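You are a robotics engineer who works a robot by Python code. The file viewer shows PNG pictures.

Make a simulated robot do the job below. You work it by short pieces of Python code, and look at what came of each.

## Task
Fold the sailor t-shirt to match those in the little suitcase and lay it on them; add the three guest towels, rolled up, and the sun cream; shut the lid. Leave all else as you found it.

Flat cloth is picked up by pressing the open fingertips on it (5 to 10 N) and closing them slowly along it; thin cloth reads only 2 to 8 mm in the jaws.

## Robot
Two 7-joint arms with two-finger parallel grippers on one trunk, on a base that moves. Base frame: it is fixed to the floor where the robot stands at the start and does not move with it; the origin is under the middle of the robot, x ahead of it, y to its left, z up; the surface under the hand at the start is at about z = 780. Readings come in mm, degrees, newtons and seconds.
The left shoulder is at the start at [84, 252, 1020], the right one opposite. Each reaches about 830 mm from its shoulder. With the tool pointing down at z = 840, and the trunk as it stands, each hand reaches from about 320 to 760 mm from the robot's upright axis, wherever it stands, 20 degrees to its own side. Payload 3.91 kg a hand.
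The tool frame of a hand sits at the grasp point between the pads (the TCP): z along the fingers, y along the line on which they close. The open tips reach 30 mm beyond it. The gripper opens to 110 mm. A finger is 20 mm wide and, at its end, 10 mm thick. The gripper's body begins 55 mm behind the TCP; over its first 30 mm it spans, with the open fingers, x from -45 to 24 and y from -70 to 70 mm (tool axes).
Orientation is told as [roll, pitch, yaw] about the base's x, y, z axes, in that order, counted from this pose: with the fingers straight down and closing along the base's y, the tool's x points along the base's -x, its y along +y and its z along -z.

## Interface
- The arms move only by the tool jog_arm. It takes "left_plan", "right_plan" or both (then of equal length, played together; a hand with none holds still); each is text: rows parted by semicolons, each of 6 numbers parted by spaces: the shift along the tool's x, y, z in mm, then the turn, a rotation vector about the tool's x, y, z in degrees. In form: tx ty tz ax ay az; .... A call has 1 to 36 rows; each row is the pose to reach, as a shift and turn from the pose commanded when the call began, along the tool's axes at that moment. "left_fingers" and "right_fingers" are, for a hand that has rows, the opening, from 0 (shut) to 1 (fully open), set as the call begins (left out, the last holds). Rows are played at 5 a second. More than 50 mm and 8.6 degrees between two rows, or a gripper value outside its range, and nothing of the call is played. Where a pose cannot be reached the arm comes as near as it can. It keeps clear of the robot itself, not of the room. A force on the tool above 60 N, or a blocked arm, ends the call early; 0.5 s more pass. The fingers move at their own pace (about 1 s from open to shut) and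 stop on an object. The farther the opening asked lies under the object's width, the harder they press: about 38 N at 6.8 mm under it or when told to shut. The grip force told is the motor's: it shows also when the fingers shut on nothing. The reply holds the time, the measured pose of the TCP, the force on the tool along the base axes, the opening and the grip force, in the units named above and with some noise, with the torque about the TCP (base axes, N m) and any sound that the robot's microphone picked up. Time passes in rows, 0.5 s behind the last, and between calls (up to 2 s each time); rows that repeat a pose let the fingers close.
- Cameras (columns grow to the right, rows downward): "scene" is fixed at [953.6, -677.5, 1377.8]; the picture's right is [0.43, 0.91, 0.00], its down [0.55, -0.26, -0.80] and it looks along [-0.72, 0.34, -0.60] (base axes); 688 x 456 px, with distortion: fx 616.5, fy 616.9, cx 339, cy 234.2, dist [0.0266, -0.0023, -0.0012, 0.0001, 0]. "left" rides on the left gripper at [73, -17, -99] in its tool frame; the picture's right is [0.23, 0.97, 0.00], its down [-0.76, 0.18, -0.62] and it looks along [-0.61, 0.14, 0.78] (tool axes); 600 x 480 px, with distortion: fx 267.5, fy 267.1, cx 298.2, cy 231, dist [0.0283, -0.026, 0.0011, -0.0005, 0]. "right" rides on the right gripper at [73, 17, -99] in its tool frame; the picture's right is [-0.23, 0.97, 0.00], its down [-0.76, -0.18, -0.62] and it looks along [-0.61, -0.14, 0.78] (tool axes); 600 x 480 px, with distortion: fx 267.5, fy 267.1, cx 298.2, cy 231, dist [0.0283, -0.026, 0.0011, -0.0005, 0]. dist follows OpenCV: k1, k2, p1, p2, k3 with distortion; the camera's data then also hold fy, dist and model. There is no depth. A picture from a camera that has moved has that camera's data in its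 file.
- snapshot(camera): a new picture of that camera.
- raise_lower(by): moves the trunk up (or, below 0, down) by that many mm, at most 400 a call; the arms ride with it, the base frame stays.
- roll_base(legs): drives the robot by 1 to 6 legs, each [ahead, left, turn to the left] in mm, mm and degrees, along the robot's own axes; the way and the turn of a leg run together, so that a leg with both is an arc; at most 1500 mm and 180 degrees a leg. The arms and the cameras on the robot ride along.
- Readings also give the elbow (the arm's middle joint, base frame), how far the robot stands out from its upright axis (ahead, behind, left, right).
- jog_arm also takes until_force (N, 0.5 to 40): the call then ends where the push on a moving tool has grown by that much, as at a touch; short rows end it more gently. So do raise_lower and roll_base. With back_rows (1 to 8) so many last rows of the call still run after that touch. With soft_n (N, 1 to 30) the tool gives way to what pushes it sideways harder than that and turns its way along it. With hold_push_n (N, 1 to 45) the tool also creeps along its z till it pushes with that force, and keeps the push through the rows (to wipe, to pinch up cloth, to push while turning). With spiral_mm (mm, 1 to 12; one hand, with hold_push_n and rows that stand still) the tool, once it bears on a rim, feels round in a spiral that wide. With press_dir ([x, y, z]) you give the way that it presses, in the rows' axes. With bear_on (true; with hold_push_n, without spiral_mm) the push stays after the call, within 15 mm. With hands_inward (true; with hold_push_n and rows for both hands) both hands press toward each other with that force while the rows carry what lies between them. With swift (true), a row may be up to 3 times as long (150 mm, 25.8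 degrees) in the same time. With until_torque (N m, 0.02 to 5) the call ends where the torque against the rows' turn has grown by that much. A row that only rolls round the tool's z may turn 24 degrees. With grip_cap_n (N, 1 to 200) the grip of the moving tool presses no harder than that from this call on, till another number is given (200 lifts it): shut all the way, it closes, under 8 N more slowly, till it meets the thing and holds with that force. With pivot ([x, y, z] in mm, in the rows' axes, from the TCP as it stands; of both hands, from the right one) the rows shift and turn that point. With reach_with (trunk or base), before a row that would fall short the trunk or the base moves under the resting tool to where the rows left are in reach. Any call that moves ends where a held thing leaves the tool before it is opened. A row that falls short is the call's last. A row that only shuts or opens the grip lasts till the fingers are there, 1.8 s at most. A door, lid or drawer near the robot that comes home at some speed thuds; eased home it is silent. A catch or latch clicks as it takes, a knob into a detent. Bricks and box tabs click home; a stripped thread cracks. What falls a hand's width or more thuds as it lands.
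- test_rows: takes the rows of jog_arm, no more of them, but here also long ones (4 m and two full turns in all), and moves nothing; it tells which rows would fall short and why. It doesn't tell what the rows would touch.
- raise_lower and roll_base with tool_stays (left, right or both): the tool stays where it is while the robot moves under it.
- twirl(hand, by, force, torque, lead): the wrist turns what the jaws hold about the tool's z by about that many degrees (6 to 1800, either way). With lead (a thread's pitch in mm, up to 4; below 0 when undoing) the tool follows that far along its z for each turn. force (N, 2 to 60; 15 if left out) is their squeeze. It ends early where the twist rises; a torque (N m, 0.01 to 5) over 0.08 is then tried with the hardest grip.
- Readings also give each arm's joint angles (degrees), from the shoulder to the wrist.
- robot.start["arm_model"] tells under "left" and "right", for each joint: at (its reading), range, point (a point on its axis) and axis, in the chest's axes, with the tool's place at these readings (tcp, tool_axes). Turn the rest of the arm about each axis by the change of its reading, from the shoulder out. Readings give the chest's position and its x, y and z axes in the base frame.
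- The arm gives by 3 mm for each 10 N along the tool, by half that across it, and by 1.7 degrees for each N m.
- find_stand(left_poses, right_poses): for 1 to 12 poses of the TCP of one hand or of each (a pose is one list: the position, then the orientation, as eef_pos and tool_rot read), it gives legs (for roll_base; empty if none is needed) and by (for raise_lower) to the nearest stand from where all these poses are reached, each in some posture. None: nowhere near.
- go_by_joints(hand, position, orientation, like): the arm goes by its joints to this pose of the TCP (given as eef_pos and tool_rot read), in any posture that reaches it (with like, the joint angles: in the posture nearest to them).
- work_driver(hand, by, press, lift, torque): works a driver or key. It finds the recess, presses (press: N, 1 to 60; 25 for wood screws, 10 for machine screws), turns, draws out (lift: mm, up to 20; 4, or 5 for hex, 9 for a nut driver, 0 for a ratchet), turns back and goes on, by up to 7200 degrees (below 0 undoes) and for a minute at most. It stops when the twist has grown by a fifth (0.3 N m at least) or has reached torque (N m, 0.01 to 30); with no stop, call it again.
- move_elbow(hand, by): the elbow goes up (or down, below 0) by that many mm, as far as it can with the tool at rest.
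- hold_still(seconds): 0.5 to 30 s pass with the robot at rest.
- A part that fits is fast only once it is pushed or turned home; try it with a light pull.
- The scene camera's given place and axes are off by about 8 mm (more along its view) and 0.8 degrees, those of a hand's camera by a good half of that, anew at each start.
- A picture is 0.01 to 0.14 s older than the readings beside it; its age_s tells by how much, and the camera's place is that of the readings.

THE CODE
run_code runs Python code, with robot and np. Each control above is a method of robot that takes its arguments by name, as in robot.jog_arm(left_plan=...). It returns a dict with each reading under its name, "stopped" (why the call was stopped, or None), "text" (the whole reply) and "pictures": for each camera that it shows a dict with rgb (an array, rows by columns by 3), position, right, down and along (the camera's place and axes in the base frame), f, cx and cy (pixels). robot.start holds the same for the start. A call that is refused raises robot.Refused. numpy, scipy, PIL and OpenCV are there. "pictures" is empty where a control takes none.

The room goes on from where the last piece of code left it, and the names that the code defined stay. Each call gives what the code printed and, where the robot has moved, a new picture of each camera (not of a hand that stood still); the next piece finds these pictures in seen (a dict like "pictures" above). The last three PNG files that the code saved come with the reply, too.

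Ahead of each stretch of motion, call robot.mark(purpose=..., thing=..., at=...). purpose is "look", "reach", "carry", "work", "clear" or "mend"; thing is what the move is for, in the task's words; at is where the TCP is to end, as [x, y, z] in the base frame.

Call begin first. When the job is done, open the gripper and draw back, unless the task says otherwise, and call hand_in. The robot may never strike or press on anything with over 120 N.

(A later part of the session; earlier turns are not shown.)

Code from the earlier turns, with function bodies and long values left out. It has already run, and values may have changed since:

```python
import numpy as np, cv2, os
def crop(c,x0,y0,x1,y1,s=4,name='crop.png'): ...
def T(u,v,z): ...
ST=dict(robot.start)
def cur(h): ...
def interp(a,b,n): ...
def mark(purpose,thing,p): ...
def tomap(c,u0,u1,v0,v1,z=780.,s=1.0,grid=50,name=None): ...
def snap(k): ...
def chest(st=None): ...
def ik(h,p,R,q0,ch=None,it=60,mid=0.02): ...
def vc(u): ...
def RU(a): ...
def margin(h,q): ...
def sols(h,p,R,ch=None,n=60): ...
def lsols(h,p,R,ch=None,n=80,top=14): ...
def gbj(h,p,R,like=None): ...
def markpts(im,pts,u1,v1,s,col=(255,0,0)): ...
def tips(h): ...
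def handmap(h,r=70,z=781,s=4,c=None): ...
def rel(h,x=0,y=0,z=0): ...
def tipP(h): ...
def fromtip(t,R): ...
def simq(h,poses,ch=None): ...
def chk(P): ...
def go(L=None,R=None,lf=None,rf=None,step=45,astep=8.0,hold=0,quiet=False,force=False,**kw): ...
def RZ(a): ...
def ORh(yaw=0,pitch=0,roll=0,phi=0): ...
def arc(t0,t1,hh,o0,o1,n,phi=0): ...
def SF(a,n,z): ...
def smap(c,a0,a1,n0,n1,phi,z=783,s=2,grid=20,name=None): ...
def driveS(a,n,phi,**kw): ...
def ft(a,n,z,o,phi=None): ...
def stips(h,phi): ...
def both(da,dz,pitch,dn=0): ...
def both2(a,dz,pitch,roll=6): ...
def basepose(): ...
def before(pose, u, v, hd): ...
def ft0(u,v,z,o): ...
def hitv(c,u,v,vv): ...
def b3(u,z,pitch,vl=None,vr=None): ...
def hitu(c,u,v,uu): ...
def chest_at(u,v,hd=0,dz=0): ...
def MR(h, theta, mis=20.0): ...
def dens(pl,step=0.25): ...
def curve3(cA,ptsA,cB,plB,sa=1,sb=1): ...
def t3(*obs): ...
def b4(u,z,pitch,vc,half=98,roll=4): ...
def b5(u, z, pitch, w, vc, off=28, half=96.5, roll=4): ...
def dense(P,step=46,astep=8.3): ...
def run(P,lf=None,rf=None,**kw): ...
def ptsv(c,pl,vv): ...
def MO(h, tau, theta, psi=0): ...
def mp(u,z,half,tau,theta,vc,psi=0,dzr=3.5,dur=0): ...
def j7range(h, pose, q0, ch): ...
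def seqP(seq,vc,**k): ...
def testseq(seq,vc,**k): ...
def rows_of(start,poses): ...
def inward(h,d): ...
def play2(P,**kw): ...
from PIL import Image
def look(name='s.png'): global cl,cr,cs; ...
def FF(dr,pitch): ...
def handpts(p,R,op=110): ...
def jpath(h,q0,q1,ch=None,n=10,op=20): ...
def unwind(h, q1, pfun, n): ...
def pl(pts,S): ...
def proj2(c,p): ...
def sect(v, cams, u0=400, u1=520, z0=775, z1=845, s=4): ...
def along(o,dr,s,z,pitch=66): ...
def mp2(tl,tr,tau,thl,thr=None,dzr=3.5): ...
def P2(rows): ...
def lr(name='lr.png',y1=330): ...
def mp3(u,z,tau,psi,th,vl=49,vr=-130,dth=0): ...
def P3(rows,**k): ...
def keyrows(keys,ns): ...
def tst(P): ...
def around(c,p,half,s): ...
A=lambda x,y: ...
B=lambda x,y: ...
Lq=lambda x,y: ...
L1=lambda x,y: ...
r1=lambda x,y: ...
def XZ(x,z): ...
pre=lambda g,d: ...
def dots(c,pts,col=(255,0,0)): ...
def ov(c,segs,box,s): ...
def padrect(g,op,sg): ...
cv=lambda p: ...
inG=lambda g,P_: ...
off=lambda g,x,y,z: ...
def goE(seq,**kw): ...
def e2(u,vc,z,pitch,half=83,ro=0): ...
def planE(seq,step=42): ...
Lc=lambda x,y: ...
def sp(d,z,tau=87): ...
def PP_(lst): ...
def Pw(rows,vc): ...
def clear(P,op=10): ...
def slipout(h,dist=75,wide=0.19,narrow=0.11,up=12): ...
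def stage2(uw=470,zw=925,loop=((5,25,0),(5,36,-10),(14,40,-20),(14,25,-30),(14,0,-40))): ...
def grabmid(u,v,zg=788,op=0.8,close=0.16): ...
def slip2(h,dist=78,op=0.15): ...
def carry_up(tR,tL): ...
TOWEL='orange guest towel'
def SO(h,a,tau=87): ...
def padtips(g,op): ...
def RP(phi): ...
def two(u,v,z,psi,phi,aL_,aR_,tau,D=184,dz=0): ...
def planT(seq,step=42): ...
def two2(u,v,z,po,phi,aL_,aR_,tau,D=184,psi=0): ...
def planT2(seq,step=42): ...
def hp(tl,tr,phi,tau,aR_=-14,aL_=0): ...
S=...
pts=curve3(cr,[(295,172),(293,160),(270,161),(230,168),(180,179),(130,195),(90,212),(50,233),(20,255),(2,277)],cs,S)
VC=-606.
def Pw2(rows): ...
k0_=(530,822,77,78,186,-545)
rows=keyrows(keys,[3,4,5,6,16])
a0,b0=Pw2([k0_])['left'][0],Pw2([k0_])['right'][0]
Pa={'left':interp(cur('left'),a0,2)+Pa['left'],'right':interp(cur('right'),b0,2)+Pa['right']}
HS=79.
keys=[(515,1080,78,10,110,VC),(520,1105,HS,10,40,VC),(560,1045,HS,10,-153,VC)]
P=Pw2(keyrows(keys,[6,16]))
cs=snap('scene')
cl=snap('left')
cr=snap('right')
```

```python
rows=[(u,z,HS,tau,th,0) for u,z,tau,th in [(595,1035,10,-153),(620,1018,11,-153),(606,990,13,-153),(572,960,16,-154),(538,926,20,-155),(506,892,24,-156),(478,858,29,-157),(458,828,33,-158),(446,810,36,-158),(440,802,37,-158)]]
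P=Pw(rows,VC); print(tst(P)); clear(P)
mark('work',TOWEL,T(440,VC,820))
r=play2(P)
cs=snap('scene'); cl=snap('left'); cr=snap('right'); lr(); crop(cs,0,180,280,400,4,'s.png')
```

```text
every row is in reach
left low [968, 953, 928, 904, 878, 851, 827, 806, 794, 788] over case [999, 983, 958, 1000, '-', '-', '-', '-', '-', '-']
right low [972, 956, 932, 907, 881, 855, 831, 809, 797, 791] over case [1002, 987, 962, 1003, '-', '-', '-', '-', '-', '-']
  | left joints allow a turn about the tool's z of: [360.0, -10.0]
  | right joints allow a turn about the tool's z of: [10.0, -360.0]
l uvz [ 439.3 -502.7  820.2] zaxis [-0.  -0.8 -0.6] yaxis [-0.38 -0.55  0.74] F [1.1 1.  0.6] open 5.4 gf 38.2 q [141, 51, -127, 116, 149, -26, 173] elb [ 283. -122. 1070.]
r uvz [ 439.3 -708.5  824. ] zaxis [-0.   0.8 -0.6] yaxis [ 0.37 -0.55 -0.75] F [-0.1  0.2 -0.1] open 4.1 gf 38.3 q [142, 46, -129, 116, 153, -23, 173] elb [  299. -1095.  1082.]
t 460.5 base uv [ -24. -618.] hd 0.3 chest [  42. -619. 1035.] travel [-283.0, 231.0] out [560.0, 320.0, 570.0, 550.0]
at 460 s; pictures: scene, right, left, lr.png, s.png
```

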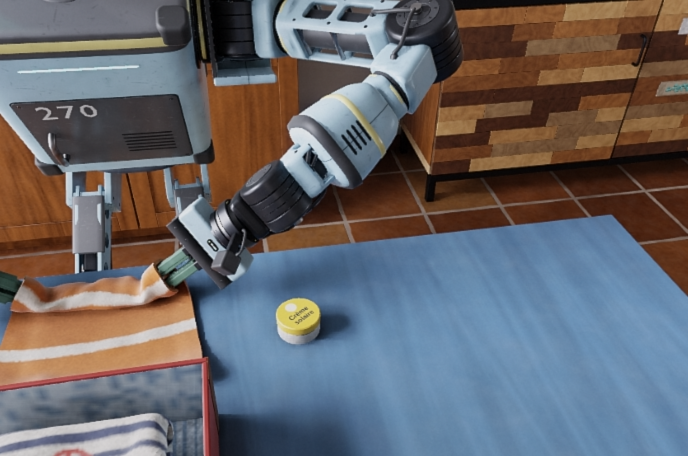

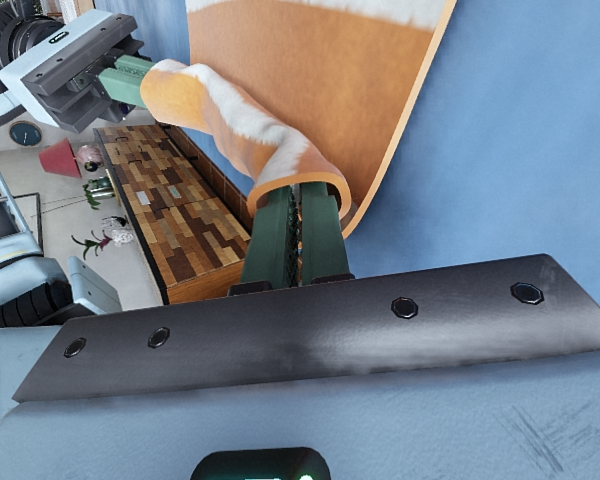

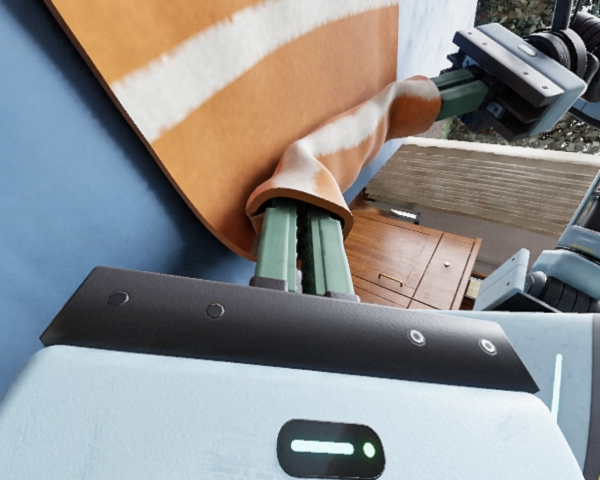

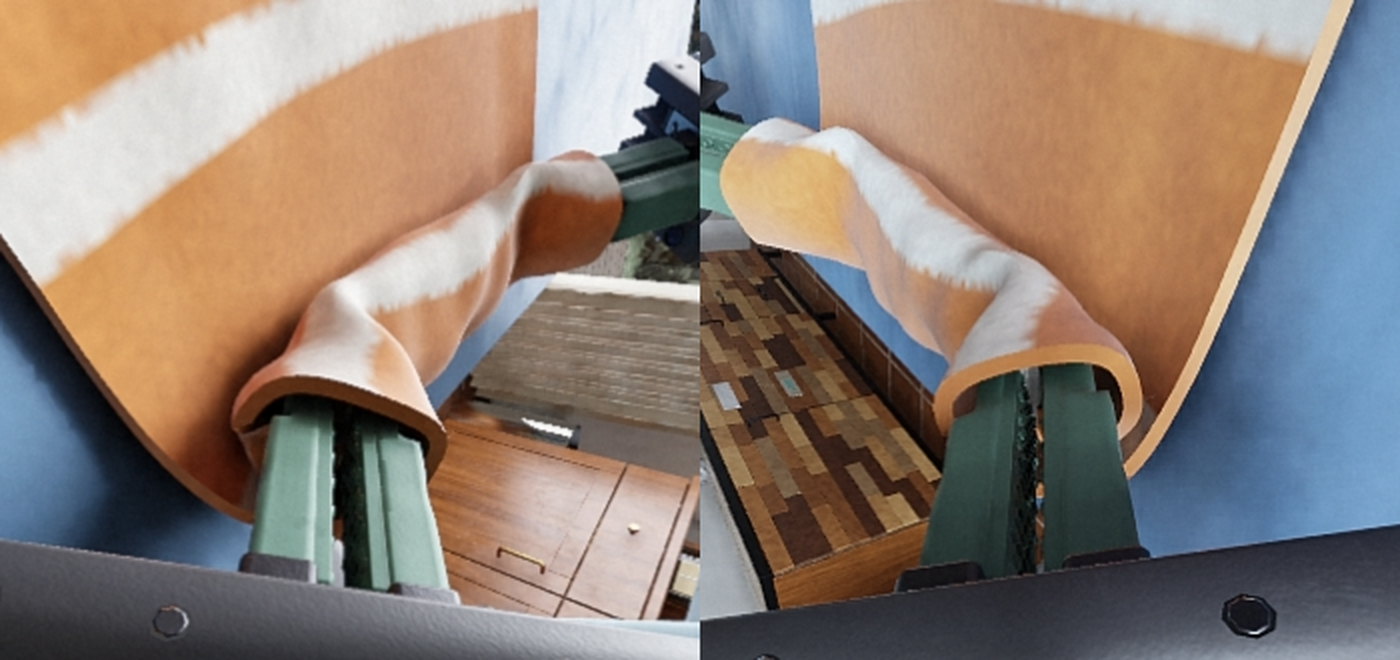

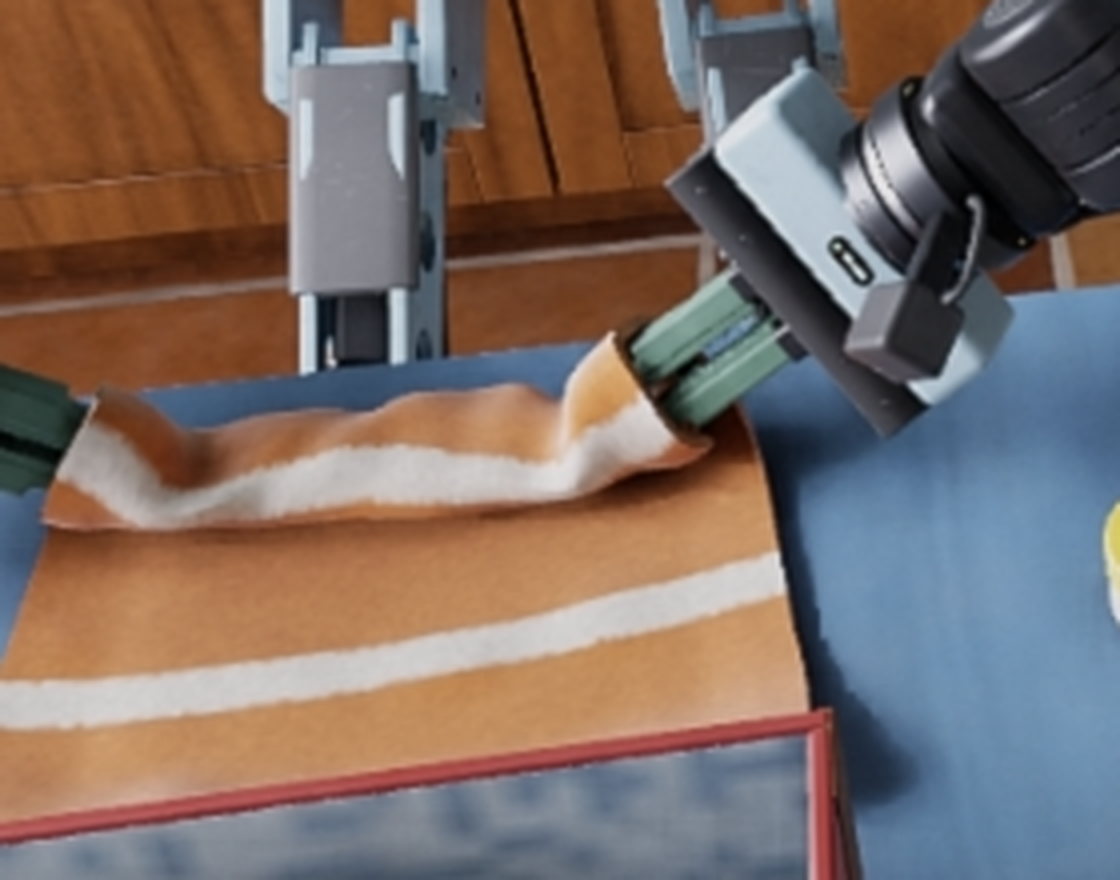

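```python
r=slipout('right',70)
cs=snap('scene'); cl=snap('left'); cr=snap('right'); lr()
b=fromtip((440,-757,841),MO('right',26,278))
qb,e=ik('right',*b,np.array([125,45,-100,105,-35,40,-90.])); print(qb.round(),e)
jpath('right',ST['right_joint angles'],qb,op=14,n=14)
```

```text
| right joints allow a turn about the tool's z of: [10.0, -360.0]
  | right joints allow a turn about the tool's z of: [0.0, -360.0]
l uvz [ 439.3 -502.8  820.6] zaxis [-0.  -0.8 -0.6] yaxis [-0.38 -0.55  0.74] F [0.9 1.1 0.5] open 5.4 gf 38.0 q [141, 51, -127, 116, 149, -26, 173] elb [ 283. -122. 1071.]
r uvz [ 438.3 -768.1  873.2] zaxis [-0.    0.8  -0.59] yaxis [ 0.37 -0.55 -0.75] F [-0.3 -0.3 -0.1] open 12.9 gf 0.1 q [152, 56, -130, 117, 152, -34, 174] elb [  248. -1136.  1098.]
t 462.9 base uv [ -24. -618.] hd 0.3 chest [  42. -619. 1035.] travel [-283.0, 231.0] out [560.0, 320.0, 570.0, 600.0]
[ 122.   65. -103.  114.  -32.   40.  -87.] 0.006628737053971615
0.0 [ 438. -768.  873.] low [ 435. -756.  840.] elb [  248. -1136.  1098.]
0.1 [ 463. -777.  861.] low [ 474. -767.  829.] elb [  248. -1138.  1091.]
0.1 [ 488. -784.  858.] low [ 478. -763.  830.] elb [  247. -1140.  1084.]
0.2 [ 511. -789.  862.] low [ 511. -774.  829.] elb [  247. -1142.  1077.]
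0.3 [ 530. -791.  871.] low [ 498. -876.  832.] elb [  246. -1143.  1070.]
0.4 [ 543. -790.  885.] low [ 489. -851.  843.] elb [  245. -1145.  1063.]
0.4 [ 549. -786.  900.] low [ 530. -865.  856.] elb [  243. -1147.  1057.]
0.5 [ 548. -781.  914.] low [ 461. -863.  854.] elb [  242. -1149.  1050.]
0.6 [ 540. -774.  925.] low [ 501. -882.  856.] elb [  240. -1151.  1044.]
0.6 [ 526. -768.  930.] low [ 505. -878.  870.] elb [  237. -1153.  1038.]
0.7 [ 508. -763.  929.] low [ 491. -824.  862.] elb [  235. -1154.  1032.]
0.8 [ 489. -761.  920.] low [ 447. -818.  850.] elb [  232. -1156.  1026.]
0.9 [ 470. -763.  904.] low [ 474. -836.  835.] elb [  229. -1158.  1021.]
0.9 [ 453. -771.  881.] low [ 499. -847.  836.] elb [  226. -1160.  1016.]
1.0 [ 440. -784.  854.] low [ 377. -857.  829.] elb [  223. -1161.  1011.]
at 463 s; pictures: scene, right, lr.png
```

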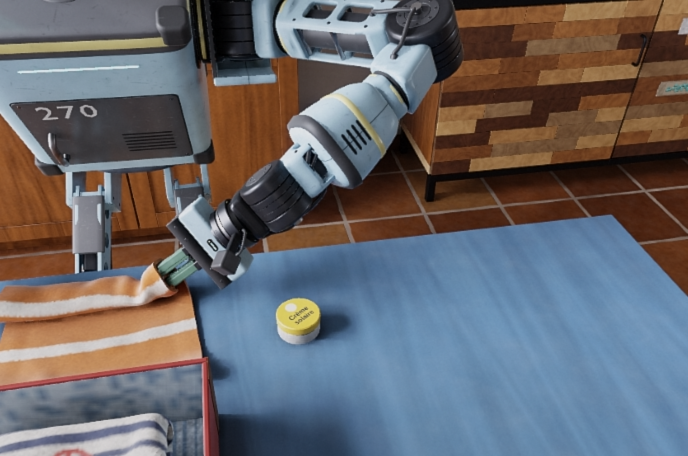

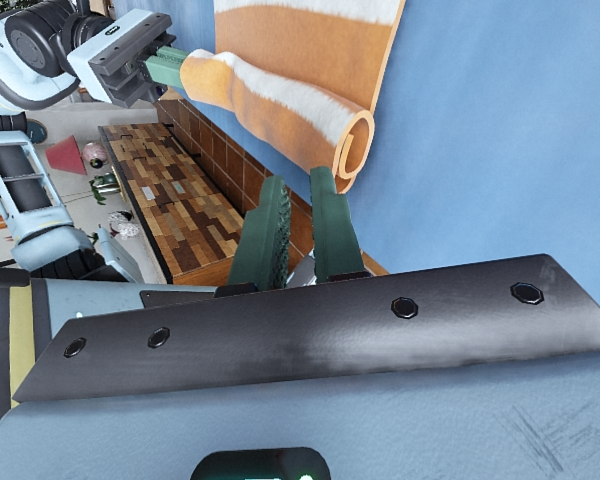

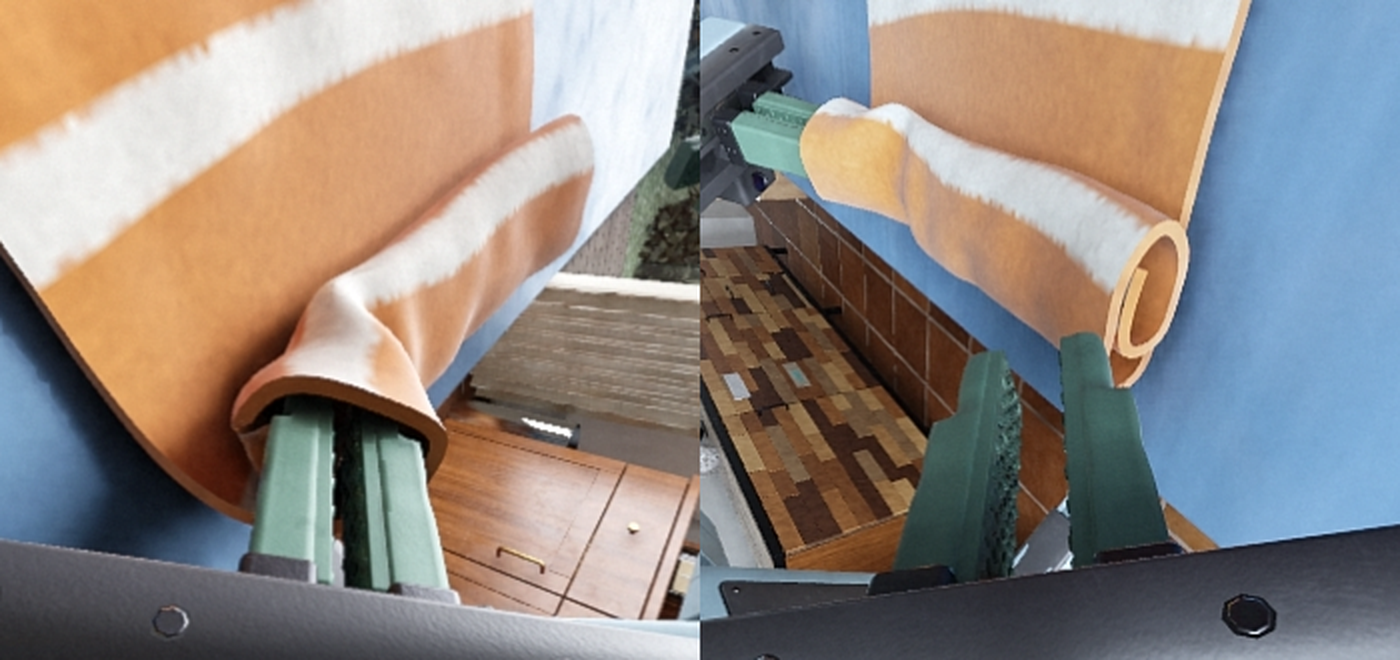

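```python
mark('reach',TOWEL,fromtip((438,-698,798.5),MO('right',24,276))[0])
cr_a=cr
gbj('right',*b,qb)
cs=snap('scene'); cl=snap('left'); cr=snap('right')
tomap(cr,370,650,-790,-470,795,3,20,'m.png')
ims=[sect(v,[cr_a,cl,cr],385,505) for v in (-735,-725,-700,-660,-620,-580)]
Image.fromarray(np.vstack([np.hstack(ims[:3]),np.hstack(ims[3:])])).save('sect.png')
```

```text
l uvz [ 439.3 -502.8  820.7] zaxis [-0.  -0.8 -0.6] yaxis [-0.38 -0.55  0.74] F [0.9 1.2 0.6] open 5.4 gf 37.7 q [142, 51, -128, 116, 150, -26, 172] elb [ 283. -123. 1072.]
r uvz [ 440.6 -783.7  854.3] zaxis [-0.    0.9  -0.44] yaxis [0.99 0.06 0.12] F [-0.4 -0.   0.3] open 12.9 gf 0.1 q [119, 66, -99, 114, -34, 41, -85] elb [  222. -1162.  1003.]
t 469.3 base uv [ -24. -618.] hd 0.3 chest [  42. -619. 1034.] travel [-283.0, 231.0] out [560.0, 320.0, 570.0, 610.0]
at 469 s; pictures: scene, right, m.png, sect.png
```

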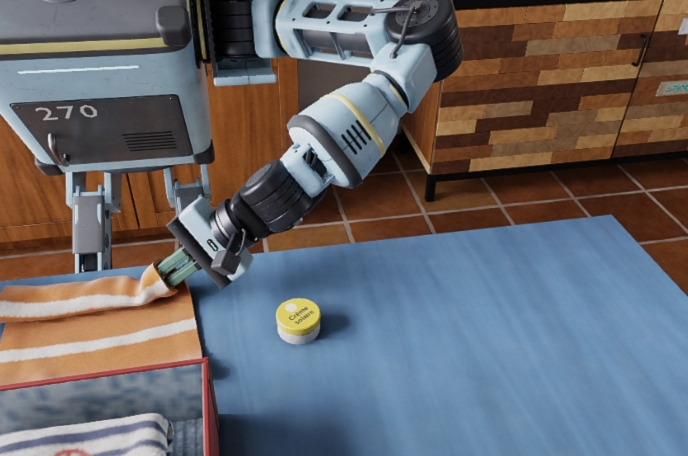

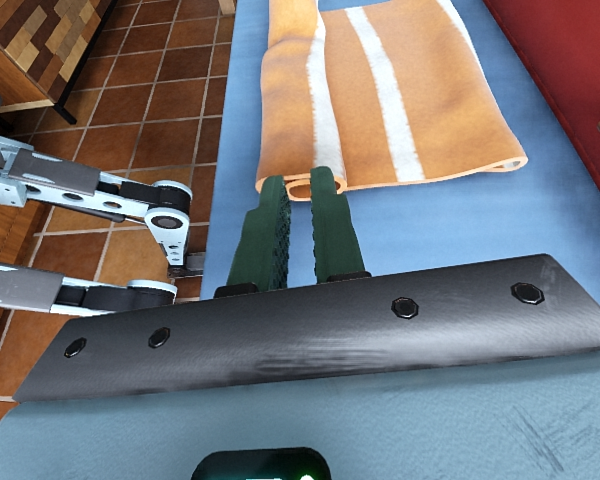

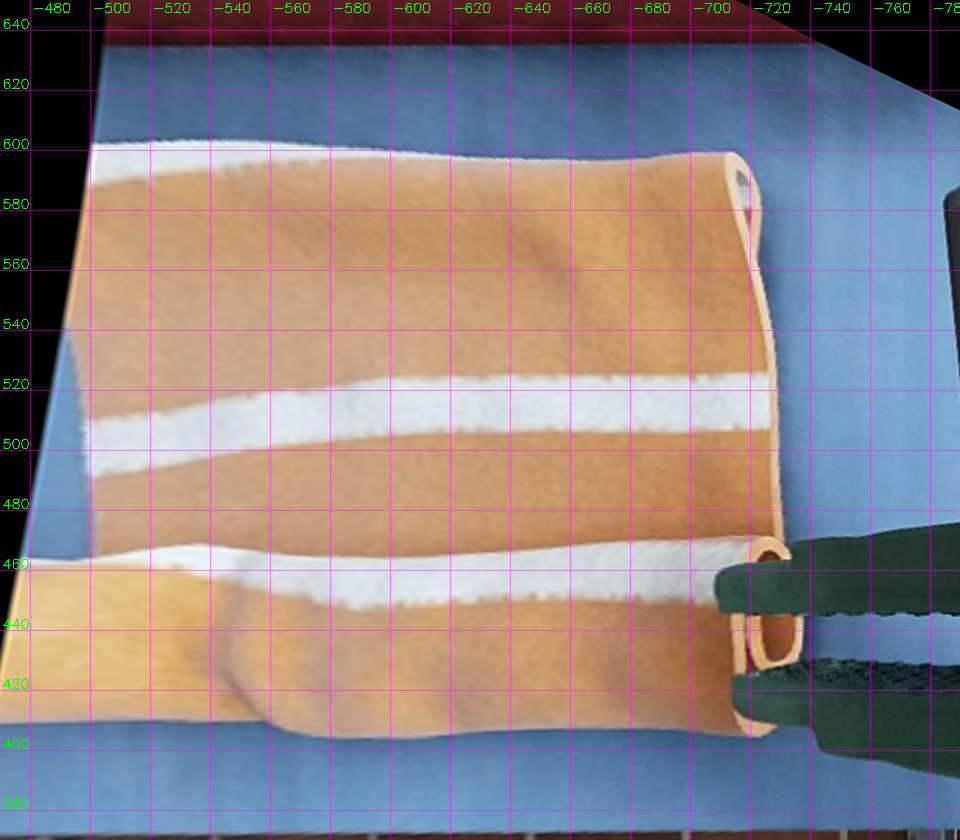

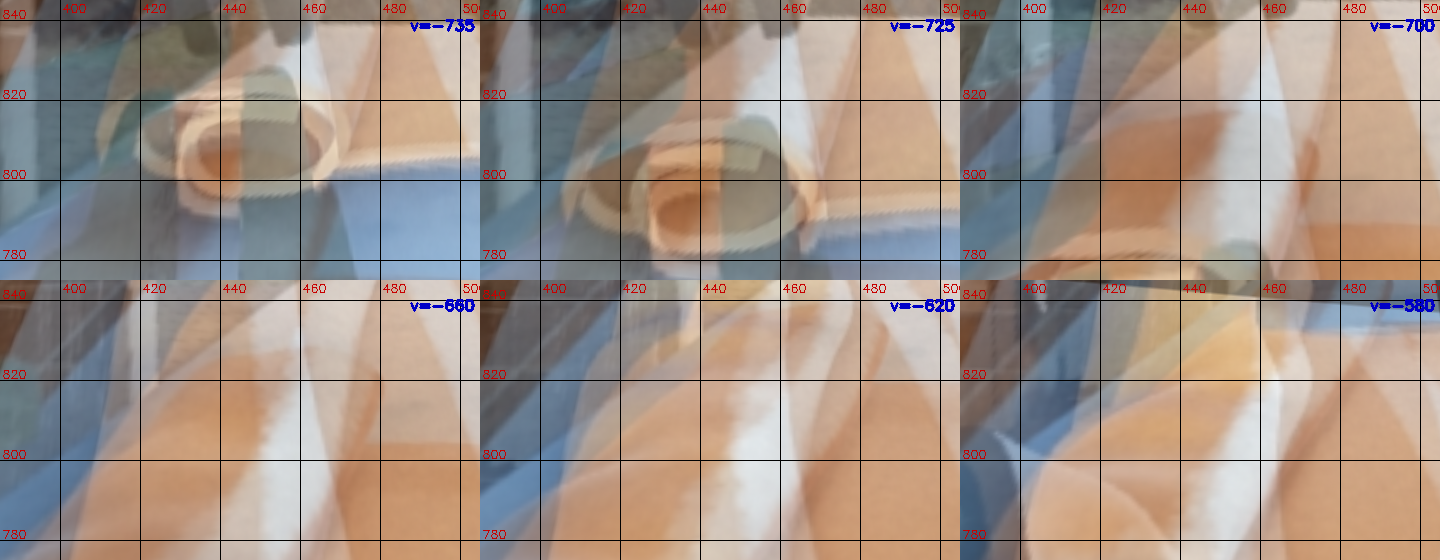

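```python
W=[fromtip((438,v,z+3.5),MO('right',tau,th)) for v,z,tau,th in [(-752,833,26,278),(-744,825,25,277),(-733,816,24,276),(-718,806,24,276),(-704,798,24,276),(-696,795,24,276)]]
r=play2({'right':W},rf=0.78,quiet=True)
r=play2({'right':[W[-1],W[-1],fromtip((438,-696,800.5),W[-1][1]),fromtip((438,-696,803),W[-1][1]),fromtip((438,-696,804),W[-1][1])]},rf=0,grip_cap_n=200)
cs=snap('scene'); cl=snap('left'); cr=snap('right'); lr()
```

```text
| right joints allow a turn about the tool's z of: [310.0, -100.0]
  | right joints allow a turn about the tool's z of: [310.0, -100.0]
l uvz [ 439.2 -502.8  820.7] zaxis [-0.  -0.8 -0.6] yaxis [-0.38 -0.55  0.74] F [0.9 0.9 0.4] open 5.4 gf 38.1 q [142, 51, -128, 116, 150, -26, 172] elb [ 283. -123. 1072.]
r uvz [ 437.8 -723.1  816.1] zaxis [ 0.    0.91 -0.41] yaxis [0.99 0.04 0.1 ] F [-0.6 -0.2  1.3] open 9.5 gf 28.1 q [114, 57, -101, 114, -35, 30, -85] elb [  260. -1133.   981.]
t 472.5 base uv [ -24. -618.] hd 0.3 chest [  42. -619. 1034.] travel [-283.0, 231.0] out [560.0, 320.0, 570.0, 580.0]
at 473 s; pictures: scene, right, lr.png
```

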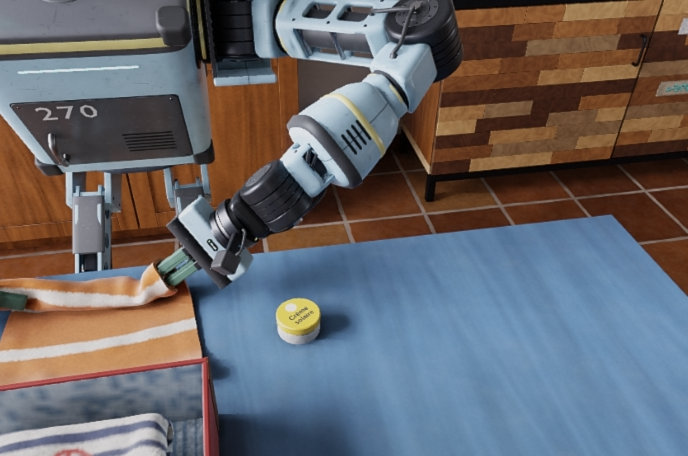

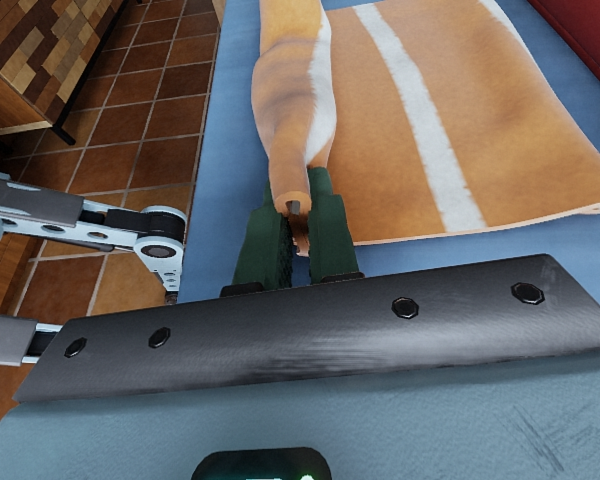

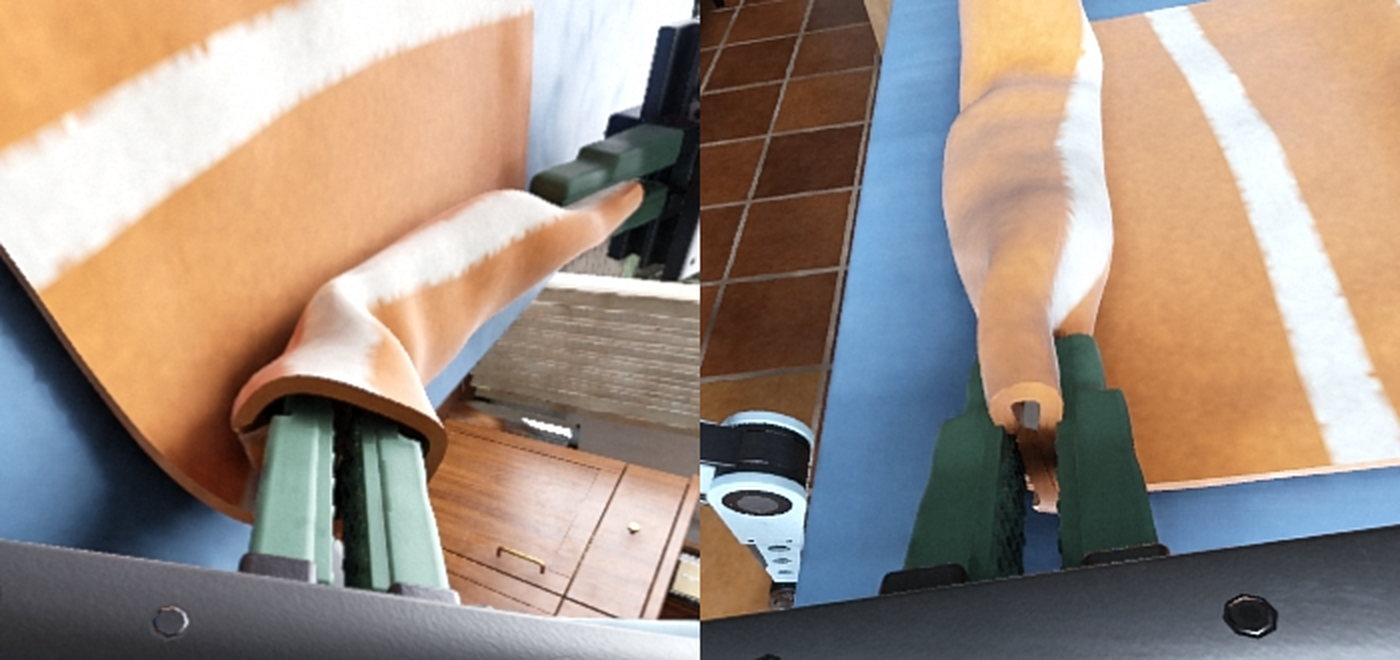

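```python
r=slipout('left',70,up=16)
cl_a=snap('left'); cs=snap('scene'); cr=snap('right')
a=fromtip((434,-458,846),MO('left',26,278))
qa,e=ik('left',*a,np.array([120,65,-99,113,-34,41,-85.])); print(qa.round(),e)
crop(cs,0,180,280,400,4,'s.png')
```

```text
| left joints allow a turn about the tool's z of: [360.0, -10.0]
  | left joints allow a turn about the tool's z of: [360.0, -10.0]
l uvz [ 438.7 -443.6  873.5] zaxis [-0.01 -0.8  -0.6 ] yaxis [-0.37 -0.55  0.75] F [0.7 1.1 0.6] open 12.6 gf 0.0 q [150, 61, -129, 116, 150, -39, 173] elb [ 231.  -87. 1086.]
r uvz [ 437.7 -723.   816.4] zaxis [ 0.    0.91 -0.41] yaxis [0.99 0.04 0.1 ] F [-0.3  0.1  0.8] open 8.8 gf 37.7 q [114, 57, -101, 114, -35, 30, -85] elb [  260. -1134.   981.]
t 474.8 base uv [ -24. -618.] hd 0.3 chest [  42. -619. 1034.] travel [-283.0, 231.0] out [560.0, 320.0, 610.0, 580.0]
[120.  69. -99. 114. -33.  44. -87.] 0.002052846439969156
at 475 s; pictures: scene, left, s.png
```

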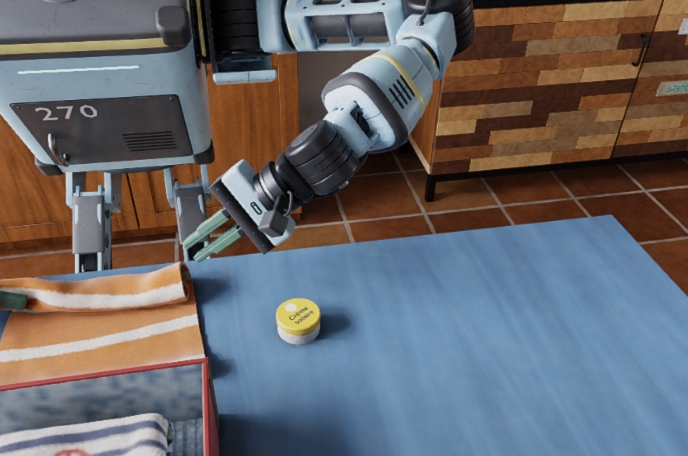

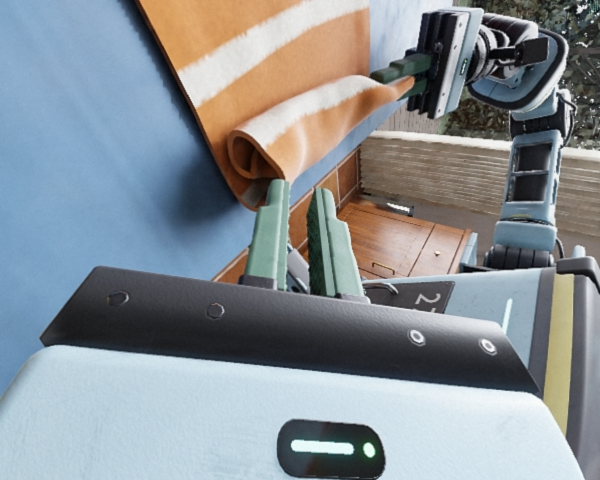

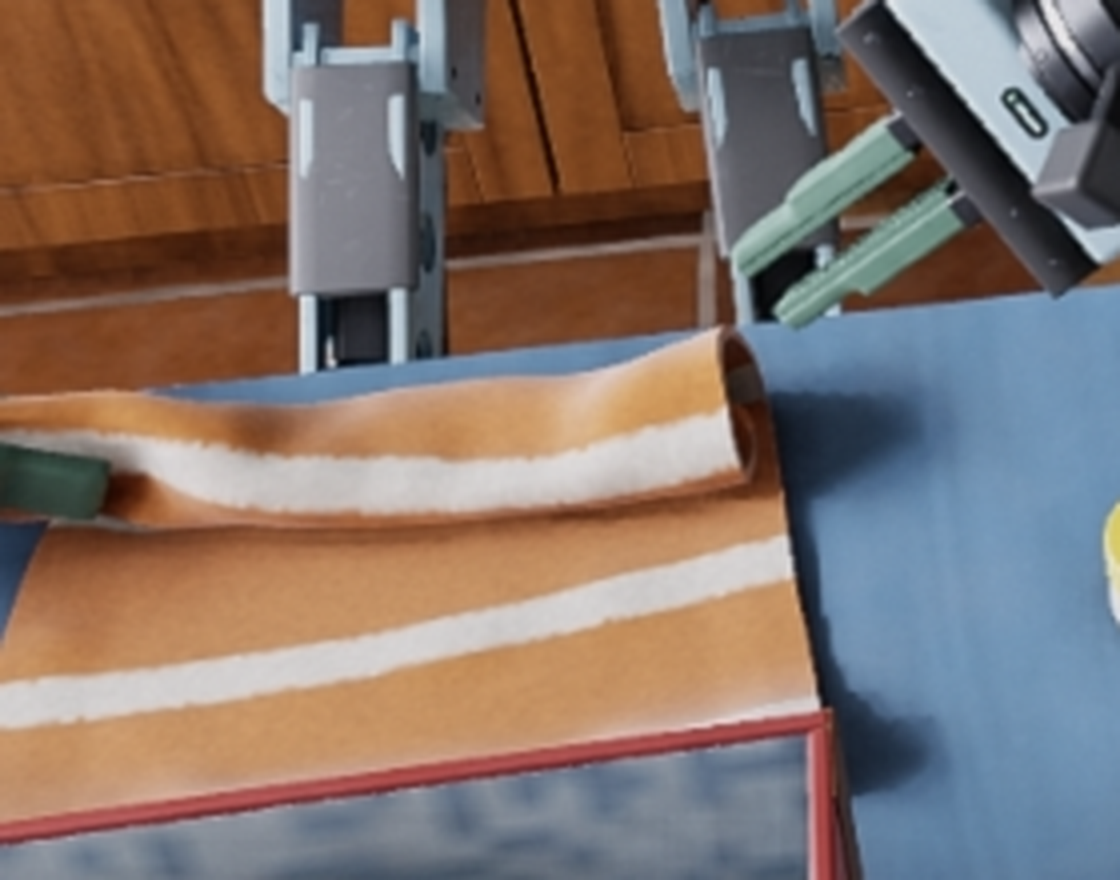

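```python
p,R=cur('left')
mark('reach',TOWEL,fromtip((432,-519,795),MO('left',24,276))[0])
play2({'left':[(p+T(-4,0,14),R),(p+T(-8,0,26),R)]},quiet=True)
gbj('left',*a,qa)
cs=snap('scene'); cl=snap('left'); cr=snap('right')
tomap(cl,370,650,-740,-420,795,3,20,'m.png')
ims=[sect(v,[cl_a,cl,cs],385,505) for v in (-480,-490,-500,-520,-550,-600)]
Image.fromarray(np.vstack([np.hstack(ims[:3]),np.hstack(ims[3:])])).save('sect.png')
```

```text
| left joints allow a turn about the tool's z of: [360.0, 0.0]
l uvz [ 434.8 -431.1  859.2] zaxis [ 0.   -0.9  -0.44] yaxis [-0.99  0.06 -0.13] F [1.  1.1 0.9] open 12.6 gf 0.1 q [117, 70, -95, 114, -35, 45, -85] elb [ 203.  -66. 1000.]
r uvz [ 437.8 -723.   816.4] zaxis [ 0.    0.91 -0.41] yaxis [0.99 0.04 0.1 ] F [-0.6  0.   0.8] open 8.8 gf 37.8 q [114, 57, -101, 114, -35, 30, -85] elb [  260. -1134.   980.]
t 481.9 base uv [ -24. -618.] hd 0.3 chest [  42. -619. 1033.] travel [-283.0, 231.0] out [520.0, 320.0, 620.0, 580.0]
at 482 s; pictures: scene, left, m.png, sect.png
```

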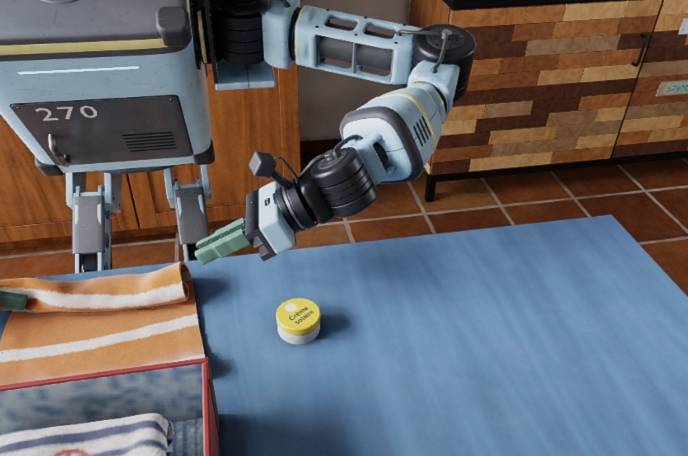

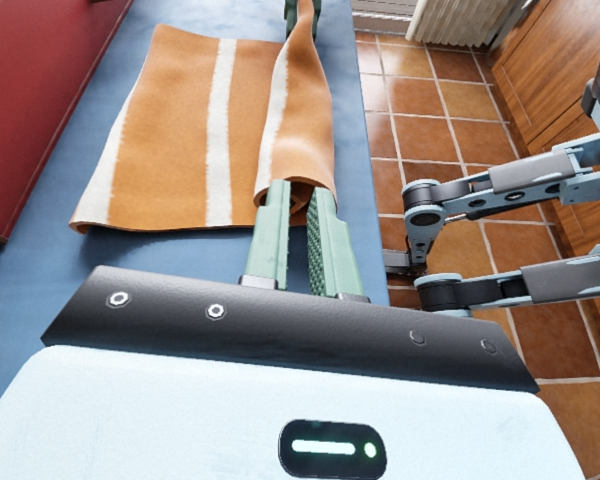

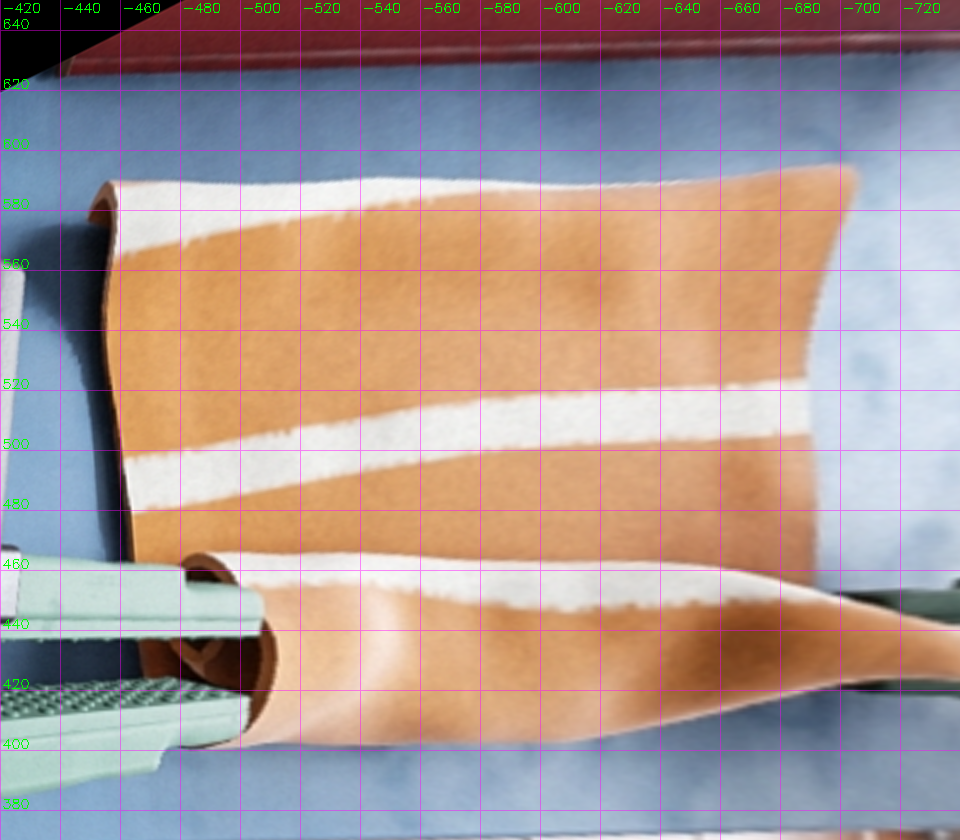

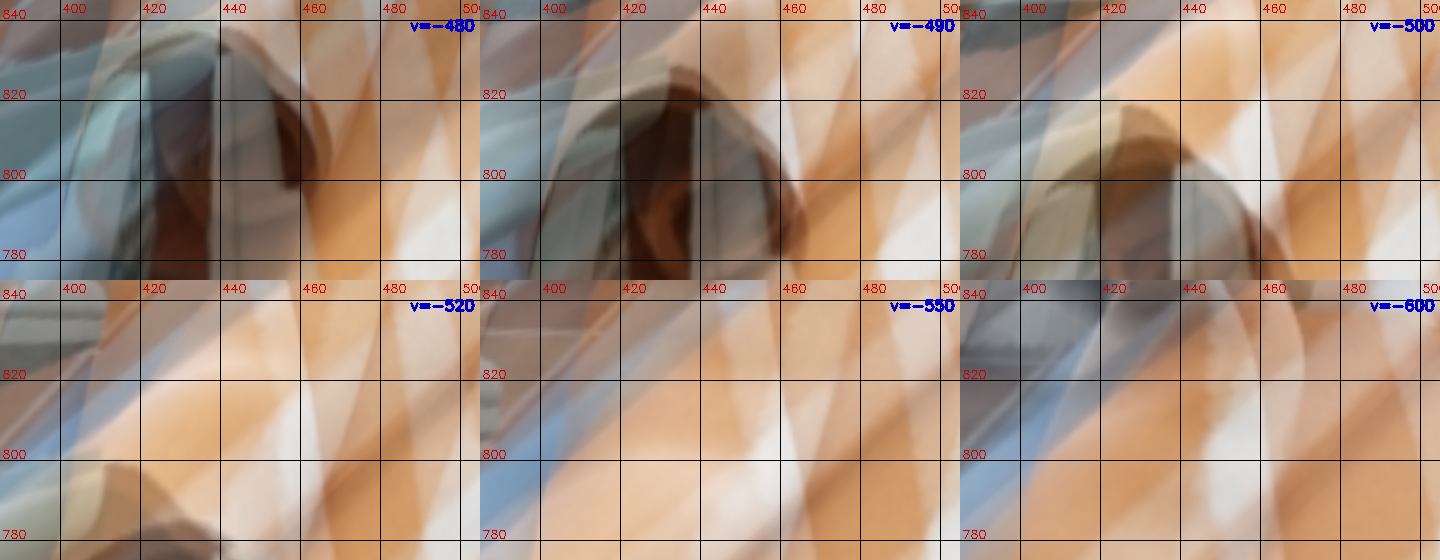

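```python
W=[fromtip((434,v,z),MO('left',tau,th)) for v,z,tau,th in [(-460,842,26,278),(-466,836,25,277),(-476,825,24,276),(-490,811,24,276),(-505,800,24,276),(-513,795,24,276)]]
r=play2({'left':W},lf=0.82,quiet=True)
r=play2({'left':[W[-1],W[-1],fromtip((434,-513,797),W[-1][1]),fromtip((434,-513,799.5),W[-1][1]),fromtip((434,-513,800.5),W[-1][1])]},lf=0,grip_cap_n=200)
cs=snap('scene'); cl=snap('left'); cr=snap('right'); lr()
VL,VR=-513,-696
k0=(436,800.5,24,0,276)
keys=[k0,(440,830,24,0,266),(452,900,14,0,235),(480,955,8,0,170),(485,935,10,0,28)]
P=P3(keyrows(keys,[2,4,5,10]),vl=VL,vr=VR); print(tst(P))
```

```text
| left joints allow a turn about the tool's z of: [100.0, -310.0]
  | left joints allow a turn about the tool's z of: [100.0, -310.0]
l uvz [ 433.3 -485.9  813.2] zaxis [-0.   -0.91 -0.41] yaxis [-0.99  0.04 -0.09] F [1.2 0.3 1.7] open 9.9 gf 38.2 q [110, 62, -96, 114, -36, 35, -86] elb [237. -88. 972.]
r uvz [ 437.8 -722.9  816.4] zaxis [ 0.01  0.91 -0.41] yaxis [0.99 0.04 0.1 ] F [-0.7  0.2  0.9] open 8.8 gf 37.9 q [114, 57, -101, 114, -35, 30, -85] elb [  260. -1134.   980.]
t 485.9 base uv [ -24. -618.] hd 0.3 chest [  42. -619. 1033.] travel [-283.0, 231.0] out [520.0, 320.0, 600.0, 580.0]
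every row is in reach
at 486 s; pictures: scene, left, lr.png
```

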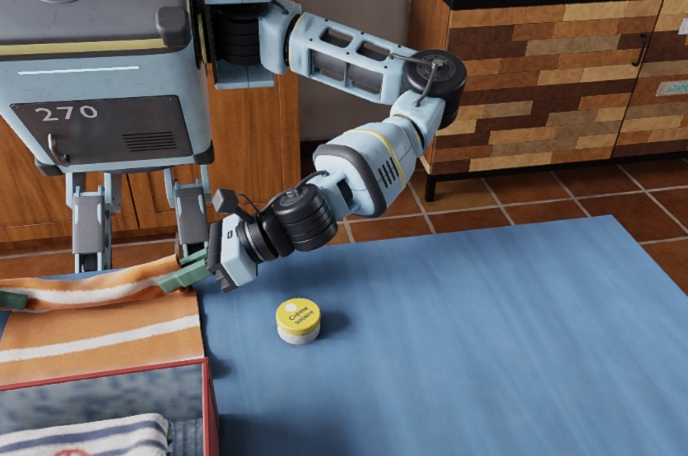

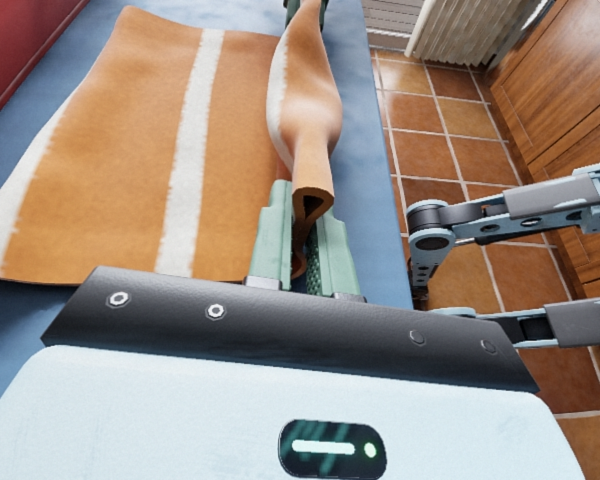

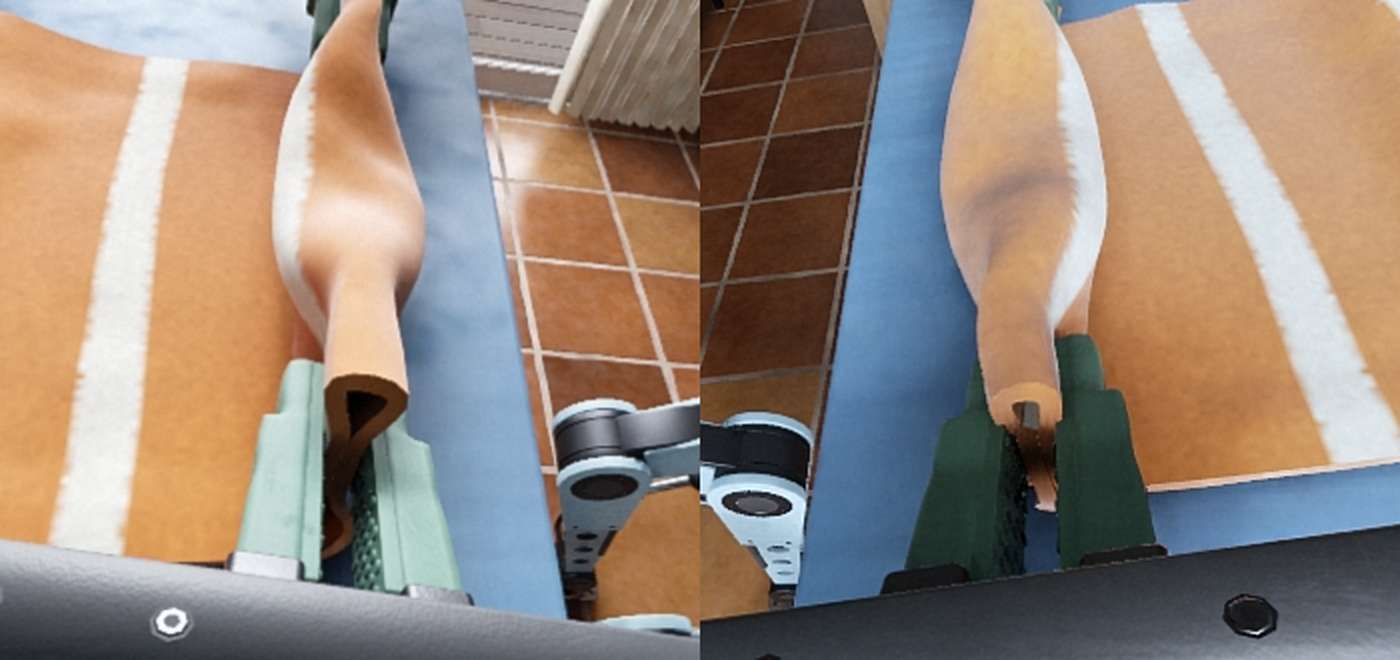

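```python
mark('work',TOWEL,T(470,-605,930))
r=play2(P,swift=True,lf=0,rf=0)
cs=snap('scene'); cl=snap('left'); cr=snap('right'); lr(); crop(cs,0,150,280,370,4,'s.png')
k1=(485,935,10,0,28)
loop=((4,16,2),(4,27,-10),(13,30,-20),(16,16,-32),(16,0,-46)); uw=440
keys=[k1]+[(uw,925,t,p,th) for t,p,th in loop]+[(500,905,20,0,-154)]
P=P3(keyrows(keys,[5,2,2,3,4,14]),vl=VL,vr=VR); print(tst(P)); clear(P)
```

```text
| left joints allow a turn about the tool's z of: [360.0, -50.0]
  | right joints allow a turn about the tool's z of: [60.0, -360.0]
l uvz [ 485.1 -483.2  940.5] zaxis [ 0.   -0.98 -0.17] yaxis [ 0.47  0.16 -0.87] F [ 1.3 -1.9  1.1] open 9.5 gf 37.1 q [144, 55, -124, 106, 13, 43, 134] elb [ 263. -107. 1076.]
r uvz [ 485.8 -725.4  944. ] zaxis [ 0.    0.99 -0.17] yaxis [-0.47  0.15  0.87] F [-0.3  2.6  0.1] open 8.5 gf 38.2 q [145, 51, -126, 106, 19, 40, 129] elb [  280. -1113.  1088.]
t 490.5 base uv [ -24. -618.] hd 0.3 chest [  42. -619. 1034.] travel [-283.0, 231.0] out [560.0, 320.0, 590.0, 570.0]
every row is in reach
left low [873, 869, 865, 863, 860, 858, 854, 859, 865, 866, 867, 868, 869, 869, 870, 871, 873, 876, 881, 887, 894, 897, 888, 879, 872, 866, 862, 859, 857, 856] over case ['-', '-', '-', '-', '-', '-', '-', '-', '-', '-', '-', '-', '-', '-', '-', '-', '-', '-', '-', '-', '-', '-', '-', '-', '-', '-', '-', '-', '-', '-']
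right low [877, 872, 869, 866, 864, 862, 858, 863, 869, 869, 870, 872, 872, 872, 873, 874, 876, 880, 885, 891, 898, 900, 891, 883, 876, 870, 865, 862, 860, 860] over case ['-', '-', '-', '-', '-', '-', '-', '-', '-', '-', '-', '-', '-', '-', '-', '-', '-', '-', '-', '-', '-', '-', '-', '-', '-', '-', '-', '-', '-', '-']
at 492 s; pictures: scene, right, left, lr.png, s.png
```

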